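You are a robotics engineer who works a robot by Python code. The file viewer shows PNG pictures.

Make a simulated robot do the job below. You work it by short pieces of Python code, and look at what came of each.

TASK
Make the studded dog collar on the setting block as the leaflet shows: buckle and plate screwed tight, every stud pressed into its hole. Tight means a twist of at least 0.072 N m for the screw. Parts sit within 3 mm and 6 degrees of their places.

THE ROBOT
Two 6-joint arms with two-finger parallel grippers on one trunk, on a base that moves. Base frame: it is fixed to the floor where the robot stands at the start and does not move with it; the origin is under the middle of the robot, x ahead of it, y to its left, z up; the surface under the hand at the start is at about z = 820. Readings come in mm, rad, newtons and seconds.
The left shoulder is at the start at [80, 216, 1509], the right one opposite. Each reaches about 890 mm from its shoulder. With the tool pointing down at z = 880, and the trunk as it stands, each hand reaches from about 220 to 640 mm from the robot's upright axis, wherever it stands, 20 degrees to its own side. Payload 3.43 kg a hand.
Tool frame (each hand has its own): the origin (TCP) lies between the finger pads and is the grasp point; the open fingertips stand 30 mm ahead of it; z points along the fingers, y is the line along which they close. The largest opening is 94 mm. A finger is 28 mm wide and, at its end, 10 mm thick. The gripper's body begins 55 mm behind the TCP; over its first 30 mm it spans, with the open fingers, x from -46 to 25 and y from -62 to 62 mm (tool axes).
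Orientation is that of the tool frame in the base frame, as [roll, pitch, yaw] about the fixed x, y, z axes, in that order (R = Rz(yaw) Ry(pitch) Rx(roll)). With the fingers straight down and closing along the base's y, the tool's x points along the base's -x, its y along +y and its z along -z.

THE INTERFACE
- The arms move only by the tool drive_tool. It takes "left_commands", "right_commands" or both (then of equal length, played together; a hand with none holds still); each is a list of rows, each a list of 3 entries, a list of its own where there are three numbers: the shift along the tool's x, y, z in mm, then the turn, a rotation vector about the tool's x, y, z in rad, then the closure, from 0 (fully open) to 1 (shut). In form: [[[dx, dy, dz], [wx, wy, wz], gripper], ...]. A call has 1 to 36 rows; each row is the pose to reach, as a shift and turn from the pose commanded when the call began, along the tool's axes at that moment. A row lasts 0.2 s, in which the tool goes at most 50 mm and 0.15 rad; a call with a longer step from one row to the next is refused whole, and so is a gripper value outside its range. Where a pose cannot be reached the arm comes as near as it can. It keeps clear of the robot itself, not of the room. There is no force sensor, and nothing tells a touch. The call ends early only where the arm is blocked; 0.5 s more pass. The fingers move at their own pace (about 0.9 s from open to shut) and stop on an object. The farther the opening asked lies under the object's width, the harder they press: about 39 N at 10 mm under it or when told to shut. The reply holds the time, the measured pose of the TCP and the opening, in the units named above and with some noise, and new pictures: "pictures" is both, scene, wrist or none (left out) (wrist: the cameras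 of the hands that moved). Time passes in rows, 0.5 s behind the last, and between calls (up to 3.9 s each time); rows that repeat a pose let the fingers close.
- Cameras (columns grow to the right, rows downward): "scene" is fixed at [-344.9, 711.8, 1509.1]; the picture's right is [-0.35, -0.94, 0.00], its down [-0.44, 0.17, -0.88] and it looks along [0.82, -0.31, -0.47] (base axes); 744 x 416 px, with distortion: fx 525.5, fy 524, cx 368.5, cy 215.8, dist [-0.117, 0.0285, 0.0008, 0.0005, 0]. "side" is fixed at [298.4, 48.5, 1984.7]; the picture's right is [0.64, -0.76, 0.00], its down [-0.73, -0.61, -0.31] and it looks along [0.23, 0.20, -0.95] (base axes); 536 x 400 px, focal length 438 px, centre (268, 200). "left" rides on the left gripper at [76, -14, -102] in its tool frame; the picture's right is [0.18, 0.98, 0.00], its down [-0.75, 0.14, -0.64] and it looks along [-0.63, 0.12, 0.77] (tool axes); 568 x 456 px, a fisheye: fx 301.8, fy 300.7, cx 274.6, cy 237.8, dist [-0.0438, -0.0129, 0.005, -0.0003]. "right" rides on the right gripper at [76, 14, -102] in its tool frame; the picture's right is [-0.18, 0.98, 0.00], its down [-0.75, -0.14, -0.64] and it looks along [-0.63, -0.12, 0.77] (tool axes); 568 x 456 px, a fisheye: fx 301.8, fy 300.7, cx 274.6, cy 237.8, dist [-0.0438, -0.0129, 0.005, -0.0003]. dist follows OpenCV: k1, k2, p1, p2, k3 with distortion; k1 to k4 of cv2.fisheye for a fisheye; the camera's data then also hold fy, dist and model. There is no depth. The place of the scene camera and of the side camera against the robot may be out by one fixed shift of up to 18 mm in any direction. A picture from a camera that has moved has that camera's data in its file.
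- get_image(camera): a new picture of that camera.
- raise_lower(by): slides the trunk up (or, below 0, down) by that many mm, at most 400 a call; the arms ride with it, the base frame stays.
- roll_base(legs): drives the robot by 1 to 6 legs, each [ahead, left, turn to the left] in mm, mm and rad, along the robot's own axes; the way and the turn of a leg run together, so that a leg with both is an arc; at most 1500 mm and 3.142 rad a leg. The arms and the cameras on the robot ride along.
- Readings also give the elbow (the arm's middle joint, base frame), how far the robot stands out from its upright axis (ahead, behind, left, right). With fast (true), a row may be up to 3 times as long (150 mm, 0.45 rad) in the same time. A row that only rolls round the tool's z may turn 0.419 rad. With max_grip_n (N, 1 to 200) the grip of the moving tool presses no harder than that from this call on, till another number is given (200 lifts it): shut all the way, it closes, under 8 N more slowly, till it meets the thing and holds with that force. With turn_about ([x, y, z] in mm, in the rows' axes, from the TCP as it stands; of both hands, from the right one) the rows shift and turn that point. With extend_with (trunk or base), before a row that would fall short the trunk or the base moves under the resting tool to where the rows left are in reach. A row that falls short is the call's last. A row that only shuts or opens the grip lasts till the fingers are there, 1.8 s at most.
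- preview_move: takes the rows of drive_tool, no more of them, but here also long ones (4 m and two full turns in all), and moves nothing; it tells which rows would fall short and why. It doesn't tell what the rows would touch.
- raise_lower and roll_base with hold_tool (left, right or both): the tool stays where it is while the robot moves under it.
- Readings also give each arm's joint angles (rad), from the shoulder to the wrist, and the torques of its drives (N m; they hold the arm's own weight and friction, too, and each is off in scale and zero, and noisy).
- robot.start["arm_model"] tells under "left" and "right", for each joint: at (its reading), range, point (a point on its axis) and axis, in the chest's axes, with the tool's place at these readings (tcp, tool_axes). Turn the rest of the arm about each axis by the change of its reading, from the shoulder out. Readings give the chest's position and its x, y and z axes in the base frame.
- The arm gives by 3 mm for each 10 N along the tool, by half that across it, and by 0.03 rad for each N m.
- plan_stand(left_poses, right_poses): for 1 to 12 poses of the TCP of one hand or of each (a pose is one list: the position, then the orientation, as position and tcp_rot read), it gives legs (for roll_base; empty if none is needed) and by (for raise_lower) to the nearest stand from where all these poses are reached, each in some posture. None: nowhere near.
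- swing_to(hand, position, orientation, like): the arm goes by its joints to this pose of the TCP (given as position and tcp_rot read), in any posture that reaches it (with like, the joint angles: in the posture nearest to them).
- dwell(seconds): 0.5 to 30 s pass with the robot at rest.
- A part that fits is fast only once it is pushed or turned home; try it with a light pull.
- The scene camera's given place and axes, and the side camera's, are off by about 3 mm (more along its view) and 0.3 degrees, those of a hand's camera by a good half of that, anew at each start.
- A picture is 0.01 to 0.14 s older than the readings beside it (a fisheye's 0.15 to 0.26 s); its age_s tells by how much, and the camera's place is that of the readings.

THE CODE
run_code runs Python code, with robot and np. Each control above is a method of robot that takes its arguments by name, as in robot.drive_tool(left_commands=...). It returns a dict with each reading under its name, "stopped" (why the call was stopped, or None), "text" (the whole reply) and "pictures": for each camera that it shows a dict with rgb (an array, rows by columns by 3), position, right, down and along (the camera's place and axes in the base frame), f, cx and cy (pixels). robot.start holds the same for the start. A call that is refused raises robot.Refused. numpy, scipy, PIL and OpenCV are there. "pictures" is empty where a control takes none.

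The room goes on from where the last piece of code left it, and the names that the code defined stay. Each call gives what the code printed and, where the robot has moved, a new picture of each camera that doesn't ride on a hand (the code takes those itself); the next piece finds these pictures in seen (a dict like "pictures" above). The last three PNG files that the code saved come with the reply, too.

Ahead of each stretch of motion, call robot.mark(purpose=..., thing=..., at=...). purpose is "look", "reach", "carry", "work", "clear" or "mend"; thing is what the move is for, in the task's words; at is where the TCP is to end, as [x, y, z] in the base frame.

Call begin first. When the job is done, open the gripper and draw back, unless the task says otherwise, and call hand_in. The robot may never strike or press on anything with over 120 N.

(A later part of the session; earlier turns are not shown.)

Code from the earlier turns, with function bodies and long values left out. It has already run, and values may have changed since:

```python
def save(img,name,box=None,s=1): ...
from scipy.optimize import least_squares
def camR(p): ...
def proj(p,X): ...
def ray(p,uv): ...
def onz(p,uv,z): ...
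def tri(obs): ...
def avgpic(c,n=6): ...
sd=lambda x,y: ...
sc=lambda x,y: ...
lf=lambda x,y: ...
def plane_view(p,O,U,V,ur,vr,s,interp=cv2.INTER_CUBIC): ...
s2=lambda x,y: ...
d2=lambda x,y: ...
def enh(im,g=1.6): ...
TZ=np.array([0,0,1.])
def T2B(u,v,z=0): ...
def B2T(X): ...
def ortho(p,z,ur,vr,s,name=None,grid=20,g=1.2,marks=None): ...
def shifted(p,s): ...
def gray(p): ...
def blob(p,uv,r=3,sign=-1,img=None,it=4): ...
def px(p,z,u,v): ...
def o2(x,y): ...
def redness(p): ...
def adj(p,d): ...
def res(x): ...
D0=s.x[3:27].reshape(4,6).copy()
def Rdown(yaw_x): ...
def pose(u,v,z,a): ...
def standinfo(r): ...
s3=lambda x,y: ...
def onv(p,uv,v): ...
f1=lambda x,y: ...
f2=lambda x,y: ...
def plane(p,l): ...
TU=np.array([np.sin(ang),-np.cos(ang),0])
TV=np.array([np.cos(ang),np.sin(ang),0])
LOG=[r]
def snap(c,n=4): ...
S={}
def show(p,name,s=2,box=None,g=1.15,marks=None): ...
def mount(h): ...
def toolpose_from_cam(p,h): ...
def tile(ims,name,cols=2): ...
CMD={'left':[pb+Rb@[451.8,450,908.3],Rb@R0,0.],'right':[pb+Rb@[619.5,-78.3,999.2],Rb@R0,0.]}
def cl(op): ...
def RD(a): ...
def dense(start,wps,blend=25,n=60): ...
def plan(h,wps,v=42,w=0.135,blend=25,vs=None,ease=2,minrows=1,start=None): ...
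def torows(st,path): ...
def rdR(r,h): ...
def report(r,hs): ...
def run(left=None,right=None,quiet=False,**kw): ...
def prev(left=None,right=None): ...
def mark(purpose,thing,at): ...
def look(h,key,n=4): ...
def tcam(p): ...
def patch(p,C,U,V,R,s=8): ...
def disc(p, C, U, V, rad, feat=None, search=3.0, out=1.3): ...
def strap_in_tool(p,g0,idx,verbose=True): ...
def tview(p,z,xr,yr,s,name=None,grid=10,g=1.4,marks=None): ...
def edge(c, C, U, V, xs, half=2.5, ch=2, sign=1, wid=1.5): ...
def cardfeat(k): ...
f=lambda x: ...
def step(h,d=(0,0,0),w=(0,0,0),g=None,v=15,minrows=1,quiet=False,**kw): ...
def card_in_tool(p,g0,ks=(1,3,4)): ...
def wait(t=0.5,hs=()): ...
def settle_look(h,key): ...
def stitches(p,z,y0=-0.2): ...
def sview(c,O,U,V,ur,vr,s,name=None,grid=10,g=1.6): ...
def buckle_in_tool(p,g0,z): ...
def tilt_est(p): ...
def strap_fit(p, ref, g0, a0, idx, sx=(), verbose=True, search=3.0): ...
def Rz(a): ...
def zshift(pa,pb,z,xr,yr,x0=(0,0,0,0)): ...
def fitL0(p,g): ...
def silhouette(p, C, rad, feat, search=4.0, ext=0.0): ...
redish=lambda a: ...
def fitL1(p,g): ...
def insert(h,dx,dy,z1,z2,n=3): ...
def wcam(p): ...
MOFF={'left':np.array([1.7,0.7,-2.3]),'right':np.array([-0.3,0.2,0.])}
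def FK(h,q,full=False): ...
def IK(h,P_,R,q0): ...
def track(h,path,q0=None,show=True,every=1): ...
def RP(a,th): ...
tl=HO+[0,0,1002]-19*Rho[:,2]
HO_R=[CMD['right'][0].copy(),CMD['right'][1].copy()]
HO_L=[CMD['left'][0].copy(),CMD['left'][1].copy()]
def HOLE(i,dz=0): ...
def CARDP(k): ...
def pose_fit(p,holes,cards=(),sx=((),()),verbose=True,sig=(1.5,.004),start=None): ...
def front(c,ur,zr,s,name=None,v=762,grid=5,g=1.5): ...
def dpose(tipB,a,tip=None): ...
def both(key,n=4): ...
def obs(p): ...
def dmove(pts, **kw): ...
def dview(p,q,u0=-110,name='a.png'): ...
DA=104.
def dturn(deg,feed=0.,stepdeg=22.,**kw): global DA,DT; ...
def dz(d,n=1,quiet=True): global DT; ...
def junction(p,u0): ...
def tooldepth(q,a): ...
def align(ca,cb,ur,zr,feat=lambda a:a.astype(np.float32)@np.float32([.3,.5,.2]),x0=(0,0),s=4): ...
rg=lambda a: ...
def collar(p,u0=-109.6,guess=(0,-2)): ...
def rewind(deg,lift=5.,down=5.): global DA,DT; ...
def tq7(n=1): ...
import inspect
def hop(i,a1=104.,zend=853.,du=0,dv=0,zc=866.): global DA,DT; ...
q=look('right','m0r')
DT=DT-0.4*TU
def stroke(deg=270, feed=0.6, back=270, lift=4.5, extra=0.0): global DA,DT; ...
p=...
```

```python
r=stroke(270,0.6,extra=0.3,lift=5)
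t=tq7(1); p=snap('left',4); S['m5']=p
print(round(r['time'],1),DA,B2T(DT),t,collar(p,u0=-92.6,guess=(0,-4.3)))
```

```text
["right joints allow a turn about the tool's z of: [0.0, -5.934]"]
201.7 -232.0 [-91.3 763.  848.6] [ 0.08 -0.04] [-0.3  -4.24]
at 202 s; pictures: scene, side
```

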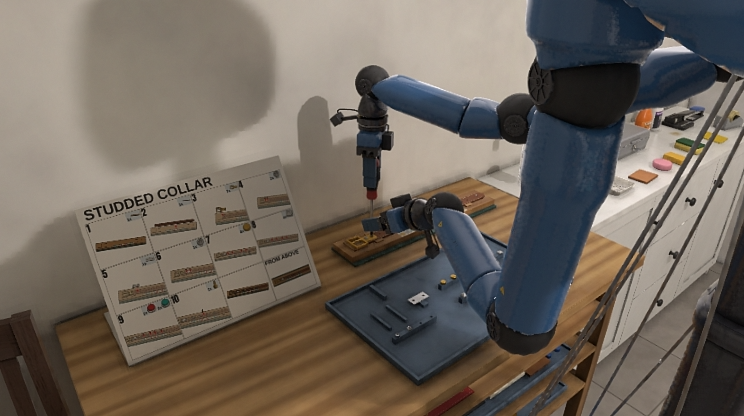

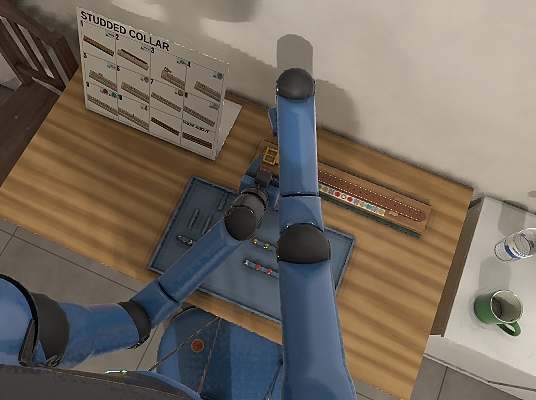

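```python
def finish(first=70,stepdeg=45,goal=0.125,lift=5.):
    r=stroke(first,0.1,lift=lift)
    while True:
        t=tq7(1)
        if t.mean()>0.06: t=np.r_[t,tq7(3)[1:]]
        print(round(LOG[-1]['time'],1),DA,t.round(2),t.mean().round(3))
        if t.mean()>=goal: return True
        d=stepdeg if t.mean()<0.06 else 22
        if DA-d<-232.1: return False
        dturn(d,0.05,quiet=True)
print(finish())
p=snap('left',4); S['m6']=p; print(collar(p,u0=-92.6,guess=(0,-4.3)))
tile([front(obs(S[k]),(-120,-75),(845,885),18) for k in('m5','m6')],'m56.png')
```

```text
["right joints allow a turn about the tool's z of: [3.491, -2.443]"]
208.8 -32.0 [0.12 0.1  0.14 0.12 0.04] 0.101
["right joints allow a turn about the tool's z of: [3.142, -2.793]"]
211.5 -54.0 [0.16 0.2  0.14 0.14 0.08] 0.145
True
[-0.59 -4.36]
at 212 s; pictures: scene, side, m56.png
```

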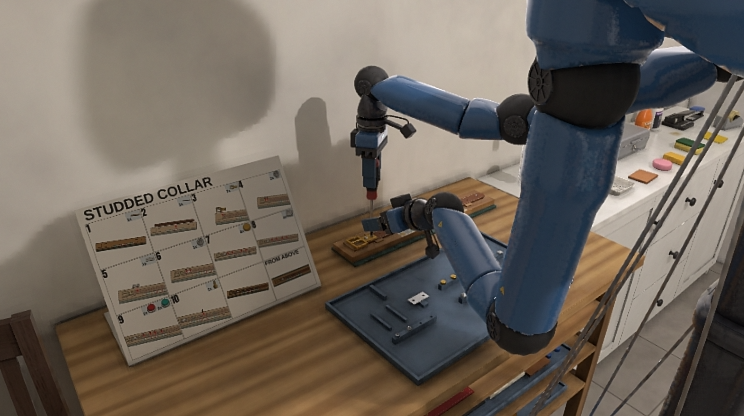

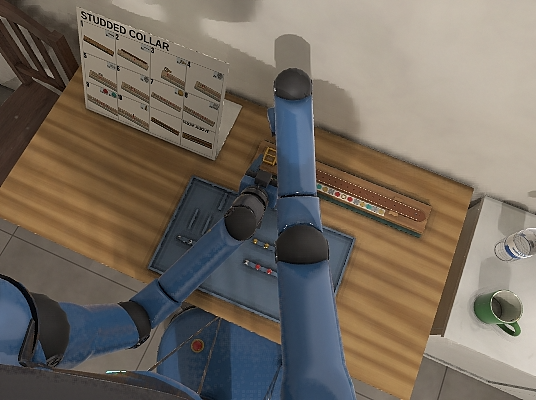

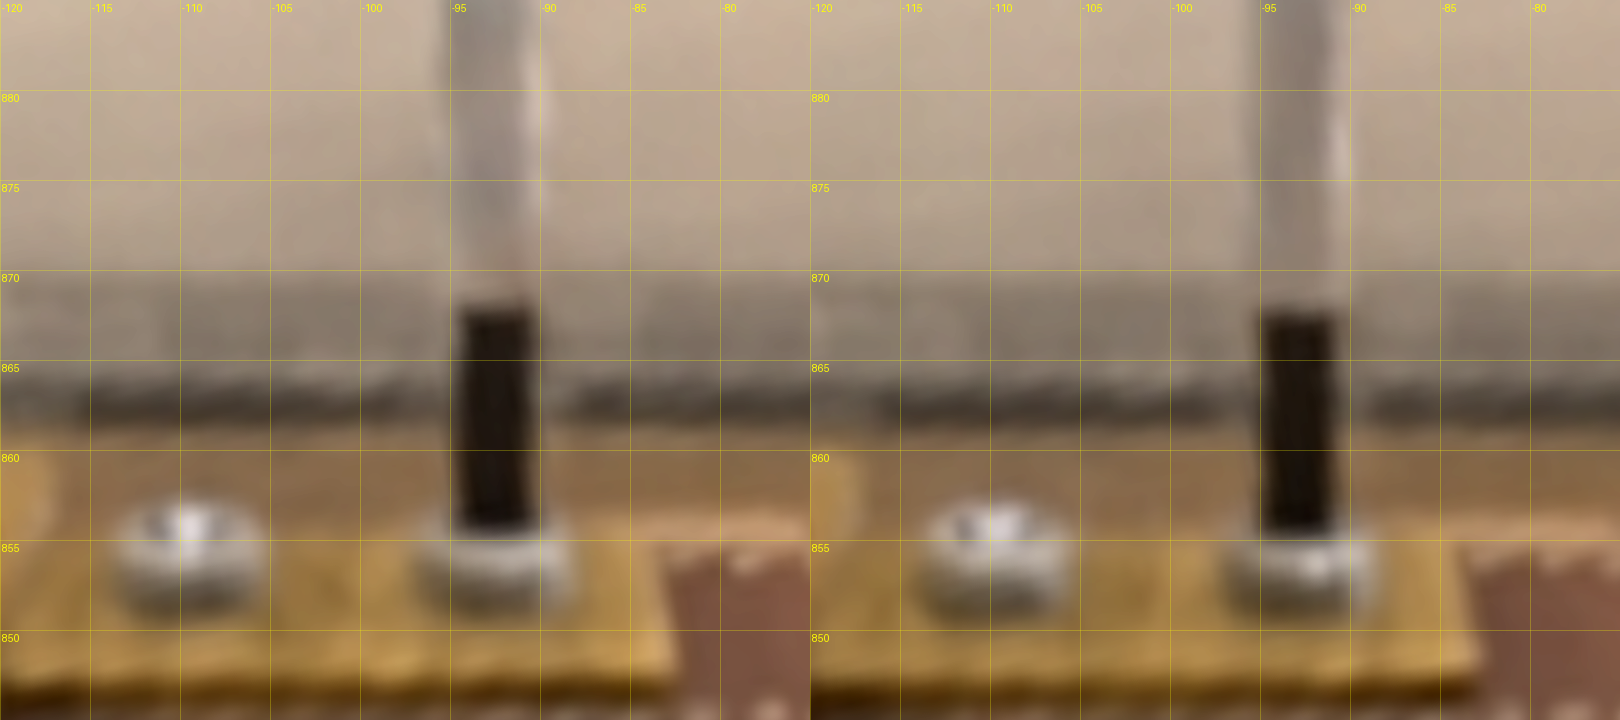

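```python
P=T2B(-153.6,522,838)
for k,p in S.items():
    try:
        if 'rgb' in p:
            x=proj(p,P[None])[0]; d=P-np.array(p['position'])
            if 0<x[0]<p['rgb'].shape[1] and 0<x[1]<p['rgb'].shape[0] and d@np.array(p['along'])>0: print(k,x.round(),np.linalg.norm(d).round(),B2T(np.array(p['position'])).round())
    except Exception as e: print(k,'err',e)
```

```text
L1 [27. 73.] 444.0 [-472.  484. 1145.]
R3 [388. 241.] 227.0 [ -5. 582. 998.]
R4 [399. 265.] 208.0 [ -6. 584. 972.]
R5 [490. 323.] 420.0 [166. 746. 994.]
R6 [492. 327.] 420.0 [167. 747. 989.]
R6b [493. 326.] 420.0 [166. 748. 989.]
R7 [494. 325.] 420.0 [169. 748. 985.]
R8 [492. 326.] 420.0 [168. 748. 985.]
R9 [494. 329.] 419.0 [169. 749. 980.]
R10 [493. 329.] 419.0 [169. 749. 980.]
R11 [493. 329.] 417.0 [167. 746. 980.]
L3 [546. 111.] 236.0 [-46. 371. 984.]
L4 [567. 127.] 222.0 [-47. 369. 959.]
L5 [567. 127.] 222.0 [-47. 369. 959.]
L7 [516. 256.] 316.0 [-50. 778. 991.]
L8 [518. 262.] 310.0 [-49. 776. 982.]
L9 [520. 262.] 309.0 [-51. 776. 982.]
L10 [519. 262.] 309.0 [-50. 776. 980.]
L11 [161. 126.] 162.0 [-99. 473. 982.]
L12 [146. 194.] 171.0 [-101.  429.  972.]
L13 [152. 195.] 172.0 [-98. 431. 973.]
L14 [152. 195.] 171.0 [-99. 431. 972.]
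L15 [148. 196.] 171.0 [-100.  429.  971.]
L16 [157. 180.] 185.0 [-100.  429.  989.]
L17 [500. 265.] 325.0 [-28. 776. 997.]
L18 [502. 269.] 323.0 [-27. 776. 992.]
L19 [504. 271.] 321.0 [-28. 776. 989.]
L20 [504. 271.] 321.0 [-28. 776. 989.]
L21 [501. 268.] 328.0 [-26. 779. 996.]
L22 [128. 147.] 173.0 [-128.  429.  981.]
L23 [121. 148.] 166.0 [-131.  429.  974.]
L24 [496. 280.] 331.0 [-12. 778. 992.]
L25 [496. 285.] 328.0 [-11. 777. 987.]
L26 [491. 275.] 333.0 [ -12.  776. 1000.]
L27 [81. 96.] 182.0 [-88. 429. 981.]
L28 [ 58. 112.] 164.0 [-89. 430. 958.]
R14 [461. 198.] 460.0 [  85.  752. 1157.]
R15 [467. 168.] 437.0 [  35.  757. 1154.]
R16 [468. 168.] 438.0 [  37.  758. 1153.]
Rd0 [238. 271.] 438.0 [-113.  839. 1138.]
Rd1 [236. 273.] 435.0 [-111.  840. 1132.]
Rd3 [168. 251.] 426.0 [-145.  833. 1129.]
Rd4 [235. 274.] 433.0 [-113.  839. 1130.]
Rd5 [169. 252.] 424.0 [-145.  830. 1129.]
Rd6 [234. 274.] 434.0 [-112.  840. 1131.]
Rd7 [235. 275.] 433.0 [-112.  841. 1128.]
Rd8 [353. 268.] 427.0 [ -63.  824. 1127.]
m0r [224. 275.] 438.0 [ -96.  842. 1132.]
at 212 s; pictures: none, as the robot has not moved
```

```python
ims=[sview(wcam(S[k]),T2B(0,0,838),TU,TV,(-195,-115),(485,560),9,None,10,1.8) for k in('L11','L14','L23','R4')]
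tile(ims,'pl.png')
show(S['L14'],'pl2.png',4,(60,120,260,280),1.8)
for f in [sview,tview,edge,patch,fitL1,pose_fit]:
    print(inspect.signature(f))
print(MOFF)
```

```text
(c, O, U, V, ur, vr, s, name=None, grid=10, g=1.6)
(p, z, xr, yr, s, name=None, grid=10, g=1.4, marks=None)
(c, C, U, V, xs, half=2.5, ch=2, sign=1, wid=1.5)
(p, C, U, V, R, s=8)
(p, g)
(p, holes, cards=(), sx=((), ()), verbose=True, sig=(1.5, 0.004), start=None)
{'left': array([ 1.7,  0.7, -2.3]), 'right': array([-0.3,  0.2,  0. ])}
at 212 s; pictures: pl.png, pl2.png
```

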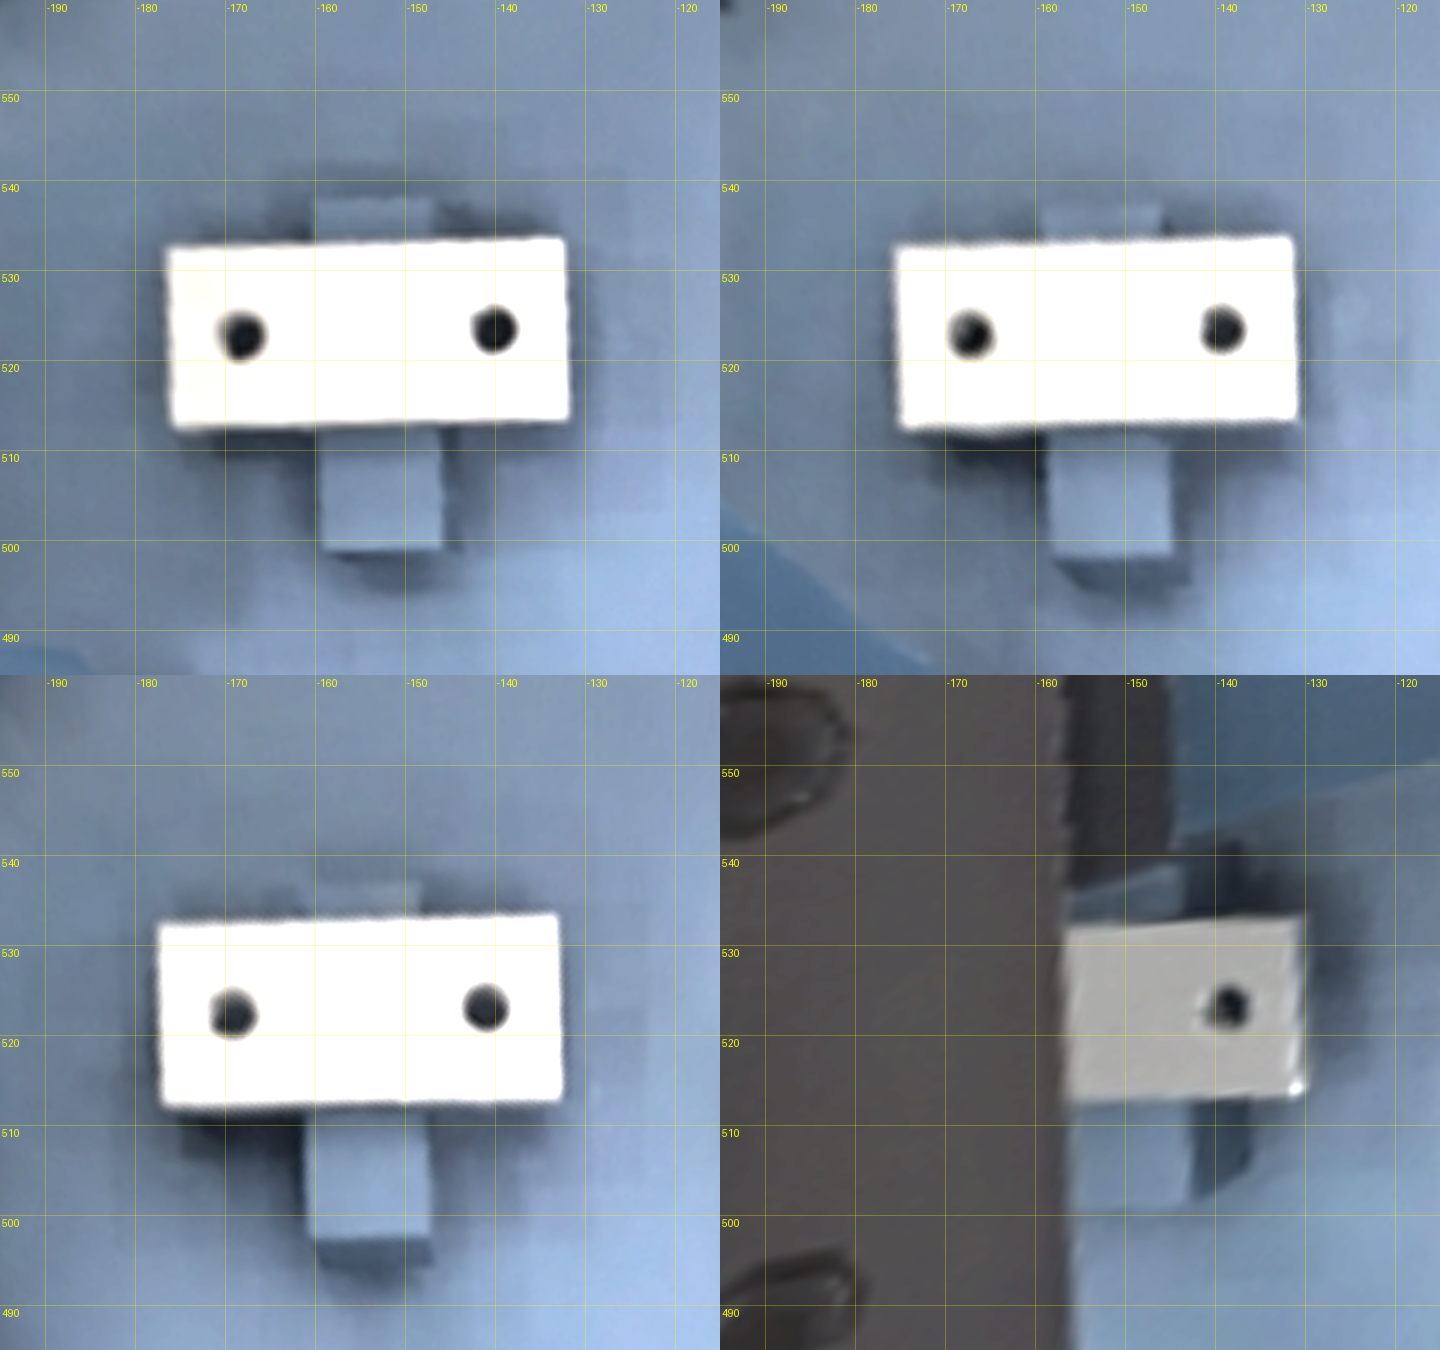

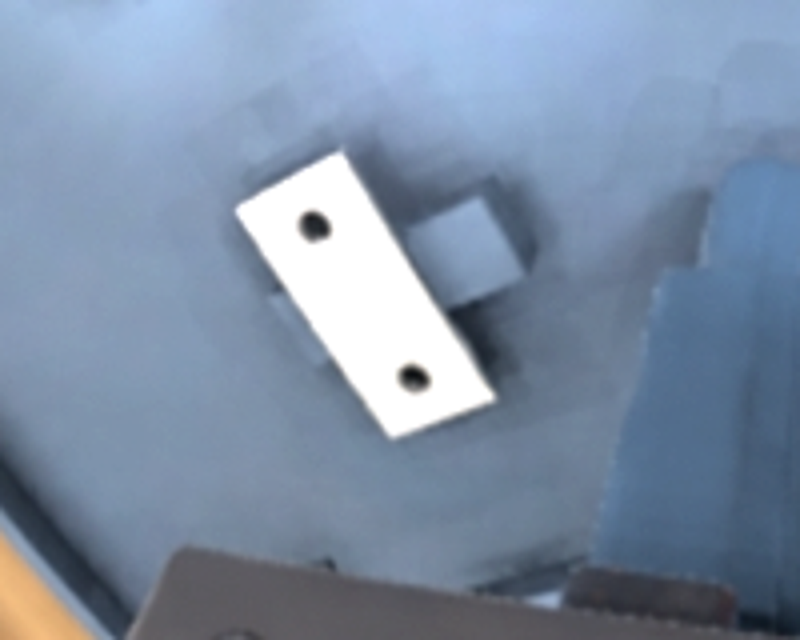

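```python
PLc=T2B(-153.6,522.8,838)
p0=CMD['right'][0]
pr=plan('right',[(p0+[0,0,22],None),(T2B(40,772,1043),RD(-20)),(T2B(170,785,1043),RD(20))],vs=[12,40,42],blend=10)
pl=plan('left',[(T2B(-135,610,922),RP(-50,33),cl(50)),(T2B(-153.6,522.8,897),RD(1.4),cl(34)),(T2B(-153.6,522.8,877),RD(1.4),cl(32))],vs=[40,40,14],blend=18)
print(len(pr),len(pl)); prev(left=pl,right=pr);
```

```text
13 18
preview 18 rows: every row is in reach
at 212 s; pictures: scene, side
```

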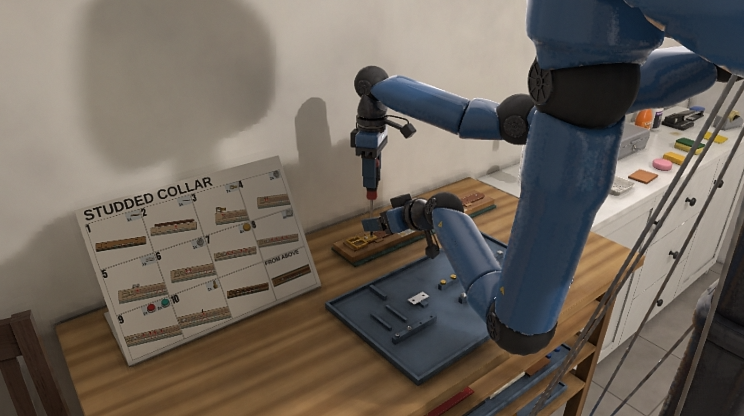

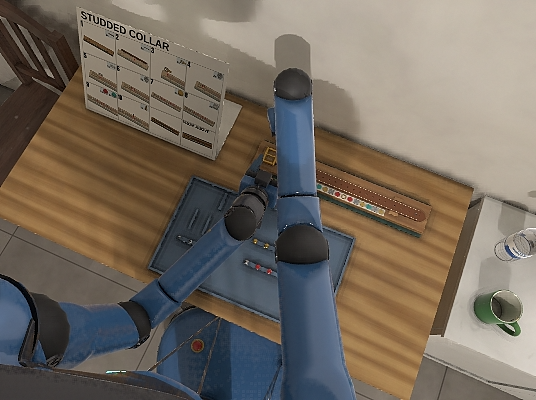

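```python
mark('reach','plate',T2B(-153.6,522.8,866))
run(left=pl,right=pr); p=settle_look('left','P1')
def plate_fit(p,g,verbose=True):
    # plate pose in tool frame from its outline (44 x 20) and holes (28 apart)
    c=tcam(p); n=tilt_est(p); x=np.r_[g,0.]
    def fr(x):
        U=np.array([np.cos(x[3]),np.sin(x[3]),0]); U-=n*(U@n); U/=np.linalg.norm(U); return U,np.cross(n,U)
    for it in range(2):
        U,V=fr(x); ho=[]
        for s_ in(-14,14):
            C=disc(c,x[:3]+s_*U,U,V,2.4,search=3 if it==0 else 1)
            ho.append(proj(c,C))
        f=lambda x:np.ravel([proj(c,x[:3]+s_*fr(x)[0])-uv for s_,uv in zip((-14,14),ho)])
        x=least_squares(f,x).x
    if verbose: print('plate',x[:3],'yaw',x[3]*1000)
    return x
x=plate_fit(p,[-1.7,-0.7,41.3])
tview(p,x[2],(-35,35),(-25,25),16,'p1.png',5,1.0)
```

```text
left t 215.9 cmd [-153.6  522.8  877. ] err [0.01 1.24 0.2 ] mrad [ 0.74 -5.98 -1.11] open 32.5 q [-0.274, 0.003, 0.0, 1.906, 0.005, -1.908, 1.874] tq [-0.63, 8.52, 0.4, 4.13, 0.37, 0.16, 0.05] chest 1373.0 
right t 215.9 cmd [ 170.  785. 1043.] err [-0.45 -0.64 -1.7 ] mrad [-1.5  -0.54  0.26] open 31.6 q [-0.019, 0.831, 0.0, 1.147, -0.002, -1.981, -1.902] tq [3.04, 31.89, 1.05, 9.94, -0.01, -0.16, -0.26] chest 1373.0 
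["left joints allow a turn about the tool's z of: [4.887, -1.047]", "right joints allow a turn about the tool's z of: [4.887, -1.047]"]
P1 campose-cmd [0.17 1.42 0.8 ] [-0.89 -5.51  0.59]
plate [-2.17  0.56 42.92] yaw -4.214909730412217
at 216 s; pictures: scene, side, p1.png
```

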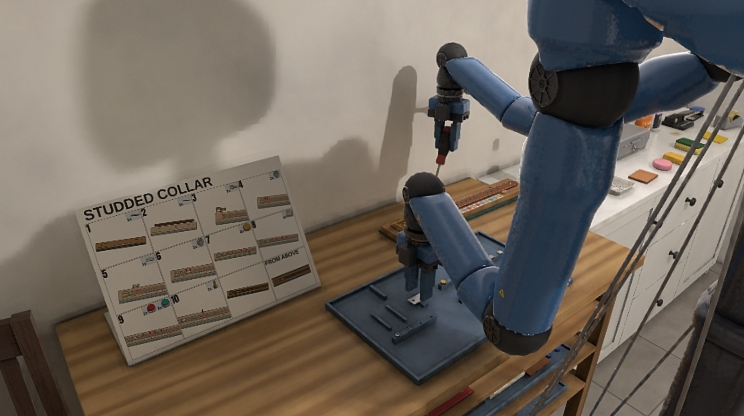

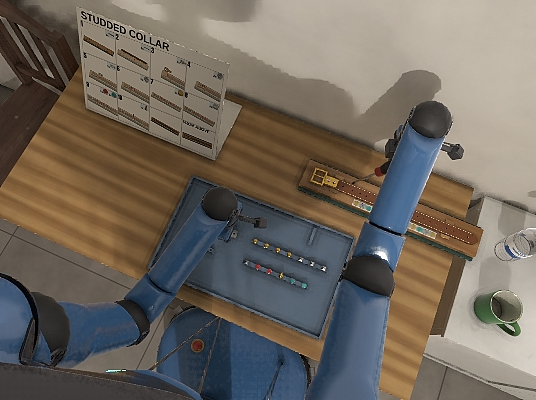

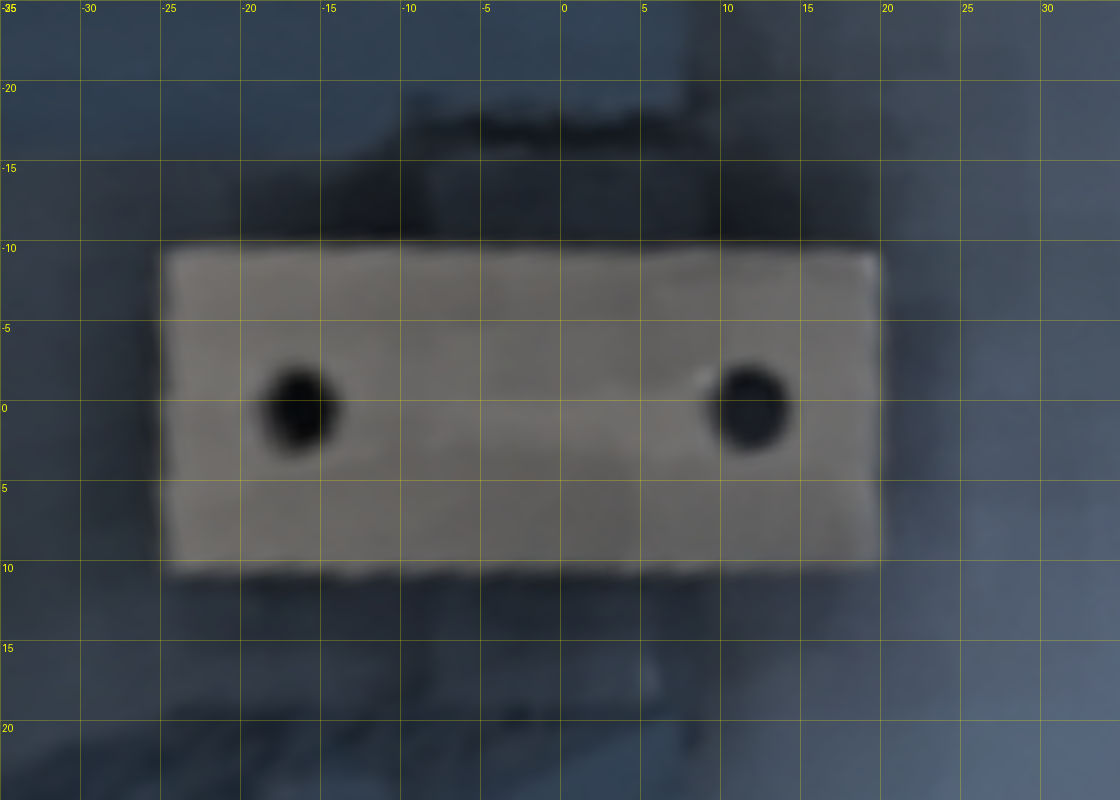

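```python
q=look('right','Rpk'); sc=snap('scene',4); sd=snap('side',4); S['sc_pk']=sc; S['sd_pk']=sd
a=show(S['m0r'],'t.png',1.4,None,1.3); b=show(q,'t.png',1.4,None,1.3)
tile([a,b],'drv.png')
a=show(sc,'t.png',5,(340,80,530,270),1.5); b=show(sd,'t.png',5,(290,100,490,270),1.5); tile([a,b],'drv2.png')
print(LOG[-2]['text'])
```

```text
Rpk campose-cmd [-0.01 -0.93 -0.06] [-2.55 -1.2  -2.24]
time: 215.9
left_position: [457.8, 297.7, 877.2]
left_tcp_rot: [-3.141, -0.006, -1.256]
left_opening: 32.5
left_joint angles: [-0.274, 0.003, 0.0, 1.906, 0.005, -1.908, 1.874]
left_joint torques: [-0.63, 8.52, 0.4, 4.13, 0.37, 0.16, 0.05]
left_elbow: [143.0, 292.0, 1008.9]
right_position: [800.0, 63.0, 1041.3]
right_tcp_rot: [3.14, 0.0, -0.93]
right_opening: 31.6
right_joint angles: [-0.019, 0.831, 0.0, 1.147, -0.002, -1.981, -1.902]
right_joint torques: [3.04, 31.89, 1.05, 9.94, -0.01, -0.16, -0.26]
right_elbow: [508.9, -29.7, 1156.3]
left joints allow a turn about the tool's z of: [4.887, -1.047]
right joints allow a turn about the tool's z of: [4.887, -1.047]
trunk travel left (down, up): [-705.0, 135.0]
robot x, y, heading: [91.0, 63.8, 0.288]
stands out: [733.0, 402.0, 379.0, 373.0]
chest position: [92.4, 65.1, 1373.0]
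chest axes: [[0.9582, 0.2861, -0.0004], [-0.2861, 0.9582, 0.0001], [0.0004, 0.0001, 1.0]]
at 216 s; pictures: drv.png, t.png, drv2.png
```

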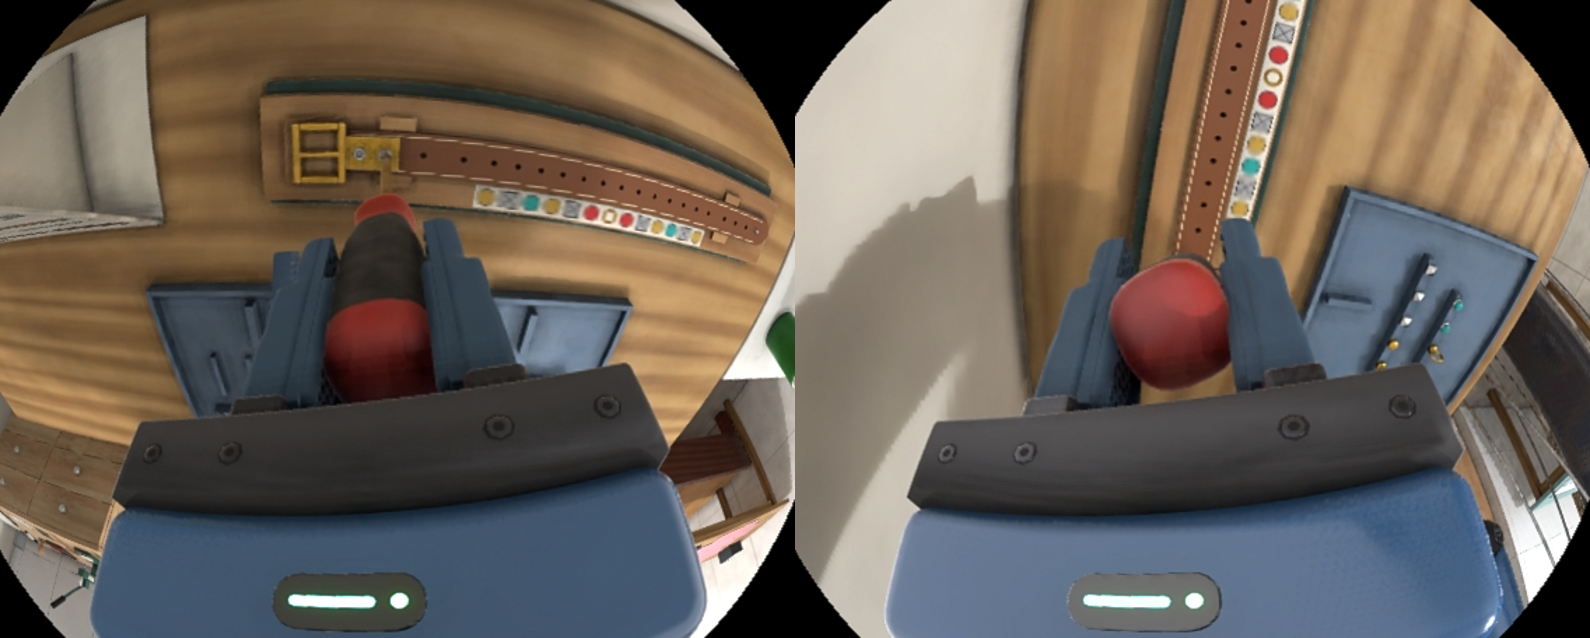

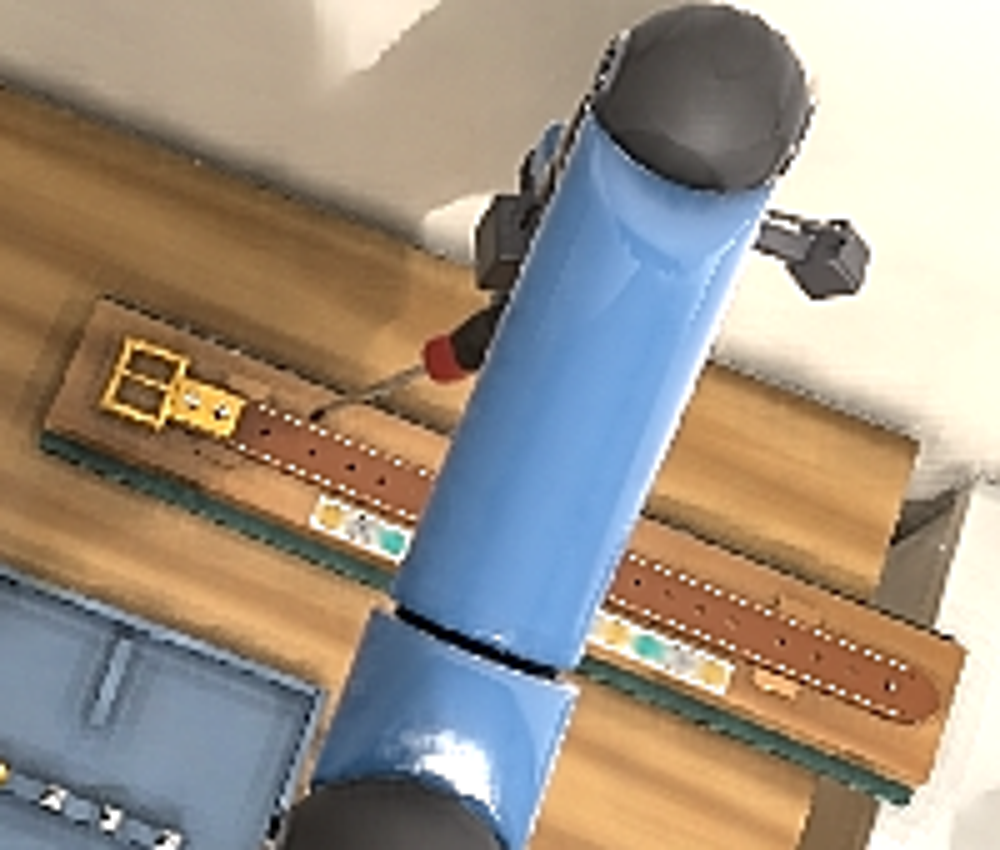

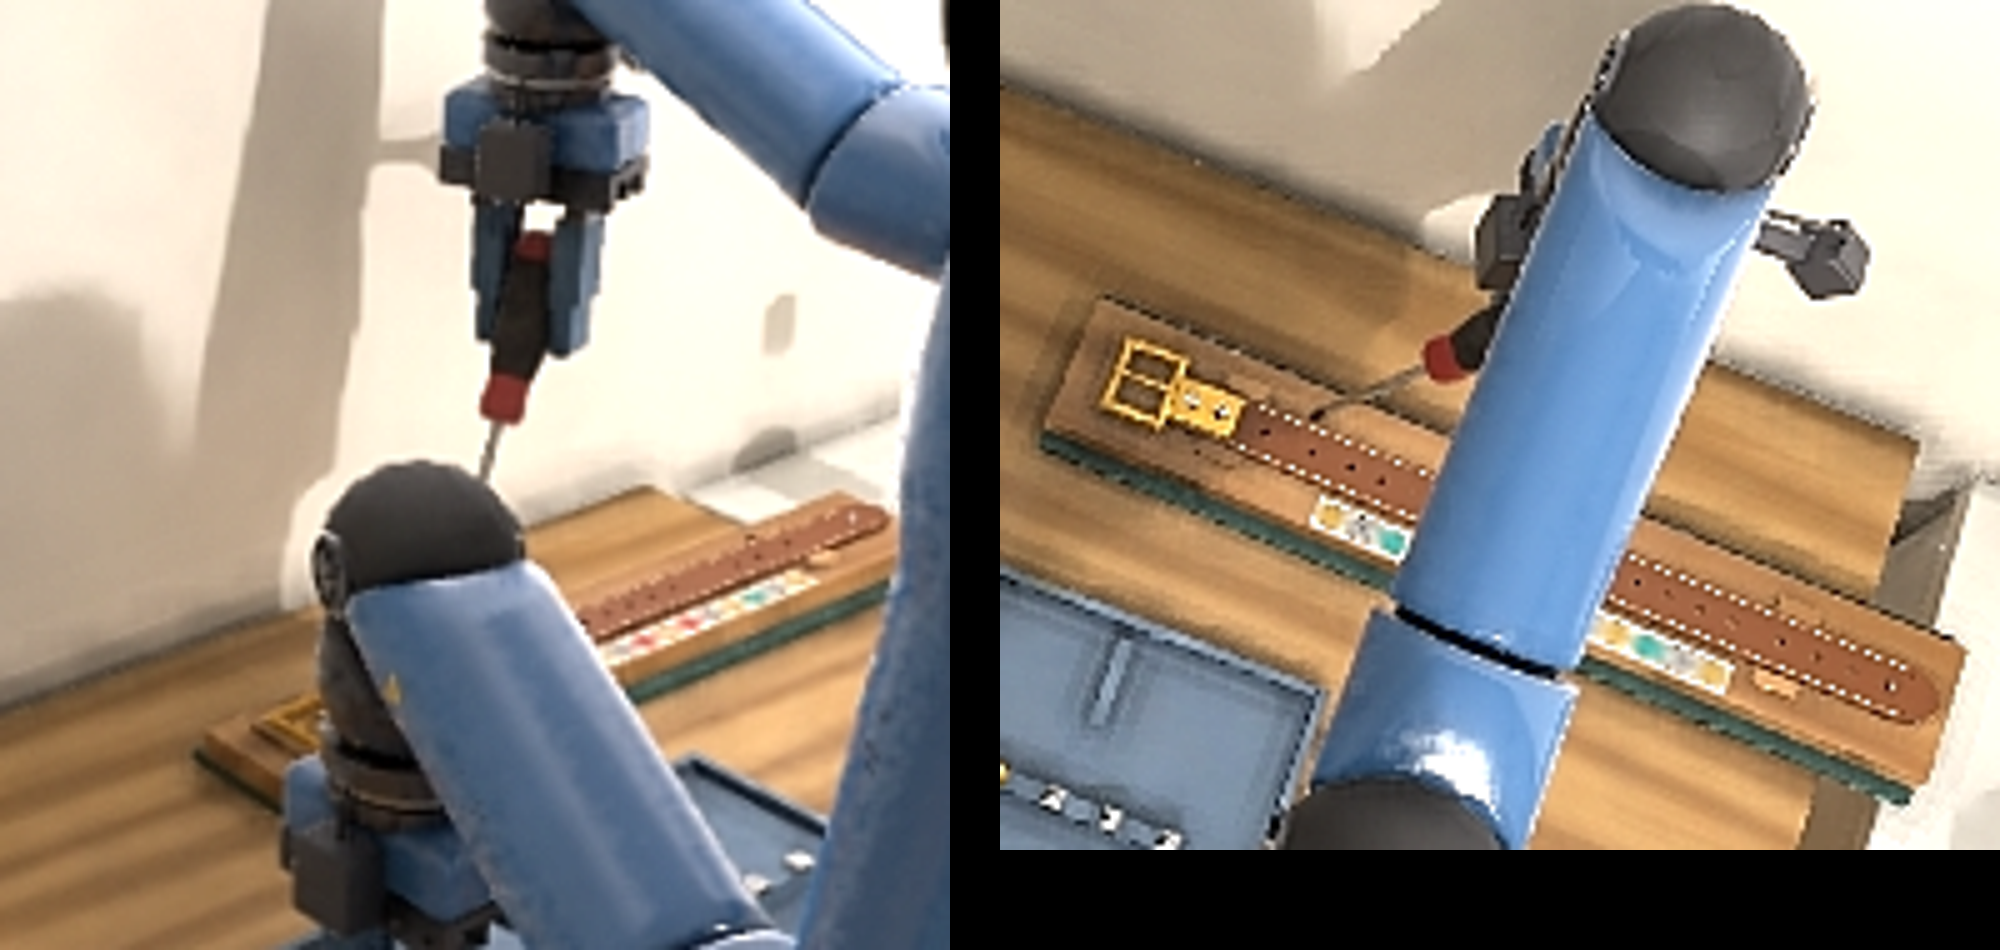

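```python
print([k for k in S])
SD=adj(sd,D0[1]); SC=adj(sc,D0[0])
a=sview(SD,T2B(0,0,850),TU,TV,(-220,460),(660,860),2.4,None,20,1.3)
b=sview(wcam(q),T2B(0,0,850),TU,TV,(-220,460),(660,860),2.4,None,20,1.3)
c=sview(wcam(S['m0r']),T2B(0,0,850),TU,TV,(-220,460),(660,860),2.4,None,20,1.3)
tile([a,b,c],'blk.png',1)
```

```text
['L1', 'R1', 'L2', 'R2', 'R3', 'R4', 'R5', 'R6', 'R6b', 'R7', 'R8', 'R9', 'R10', 'R11', 'R12', 'L3', 'L4', 'L5', 'L6', 'L7', 'L8', 'L9', 'L10', 'L11', 'L12', 'L13', 'L14', 'L15', 'L16', 'L17', 'R13', 'L18', 'L19', 'L20', 'L21', 'L22', 'L23', 'L24', 'L25', 'L26', 'L27', 'L28', 'L29', 'R14', 'R15', 'L30', 'L31', 'R16', 'Ld0', 'Rd0', 'Ld1', 'Rd1', 'Ld2', 'Rd2', 'Ld3', 'Rd3', 'Ld4', 'Rd4', 'Ld5', 'Rd5', 'Ld6', 'Rd6', 'Ld7', 'Rd7', 'Ld8', 'Rd8', 'k0', 'k1', 'm0', 'm0r', 'm1', 'm2', 'm3', 'm4', 'm5', 'm6', 'P1', 'Rpk', 'sc_pk', 'sd_pk']
at 216 s; pictures: blk.png
```

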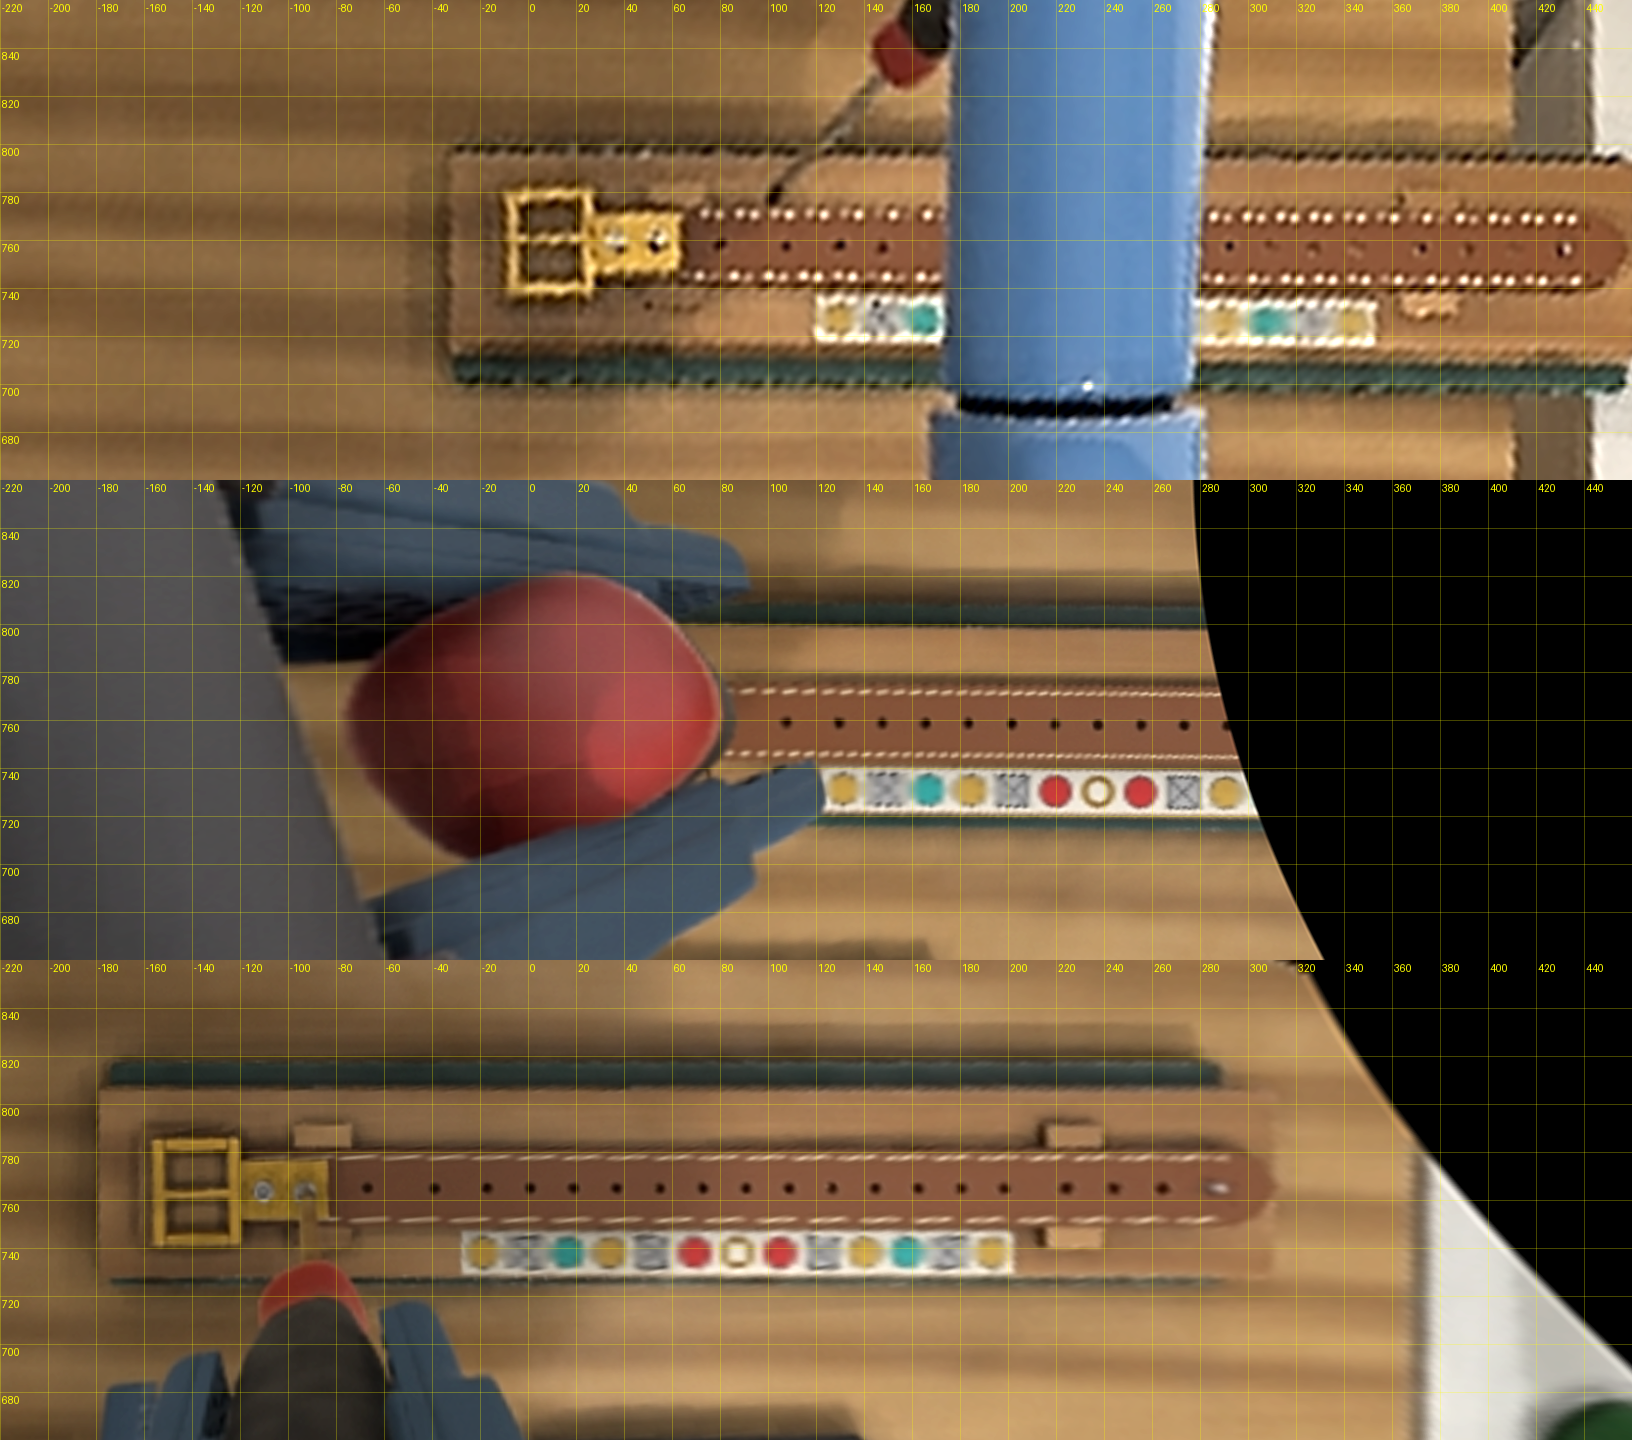

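```python
a=sview(obs(S['m5']),T2B(0,722,0),TU,TZ,(-215,-35),(805,875),7,None,5,1.8)
b=show(S['m5'],'t.png',2,None,1.6)
tile([a,b],'xs.png',1)
# driver: red collar centre and tip
sc_uv=lambda x,y:(340+x/5-.4,80+y/5-.4); sd_uv=lambda x,y:(290+x/5-.4,100+y/5-.4)
X,e=tri([(SC,sc_uv(505,395)),(SD,sd_uv(446,357))]); print('collar',B2T(X),e)
pR,RR,_=CMD['right']; print('tool',RR.T@(X-pR))
for uv in [(316,417)]:
    d=ray(SD,sd_uv(*uv)); 
    for z in(890,900,910,920):
        Y=SD['position']+d*(z-SD['position'][2])/d[2]; print(B2T(Y),RR.T@(Y-pR))
print(HO_R, HO_L, B2T(tl) if abs(tl[0])>300 else tl)
```

```text
collar [142.5  771.31 995.41] [array([0.03, 0.01]), array([-0.01, -0.03])]
tool [-30.53   3.46  47.59]
[100.65 761.09 890.  ] [-73.35  -1.25 153.  ]
[100.18 756.96 900.  ] [-75.2    2.47 143.  ]
[ 99.71 752.83 910.  ] [-77.06   6.19 133.  ]
[ 99.24 748.7  920.  ] [-78.91   9.91 123.  ]
[array([ 728.44,  258.84, 1051.99]), array([[ 0.29, -0.96, -0.01],
       [-0.96, -0.29,  0.  ],
       [-0.  ,  0.01, -1.  ]])] [array([ 704.96,  253.26, 1002.  ]), array([[-0.  , -0.29,  0.96],
       [-0.  ,  0.96,  0.29],
       [-1.  , -0.  , -0.  ]])] [ -40.  748. 1002.]
at 216 s; pictures: t.png, xs.png
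```

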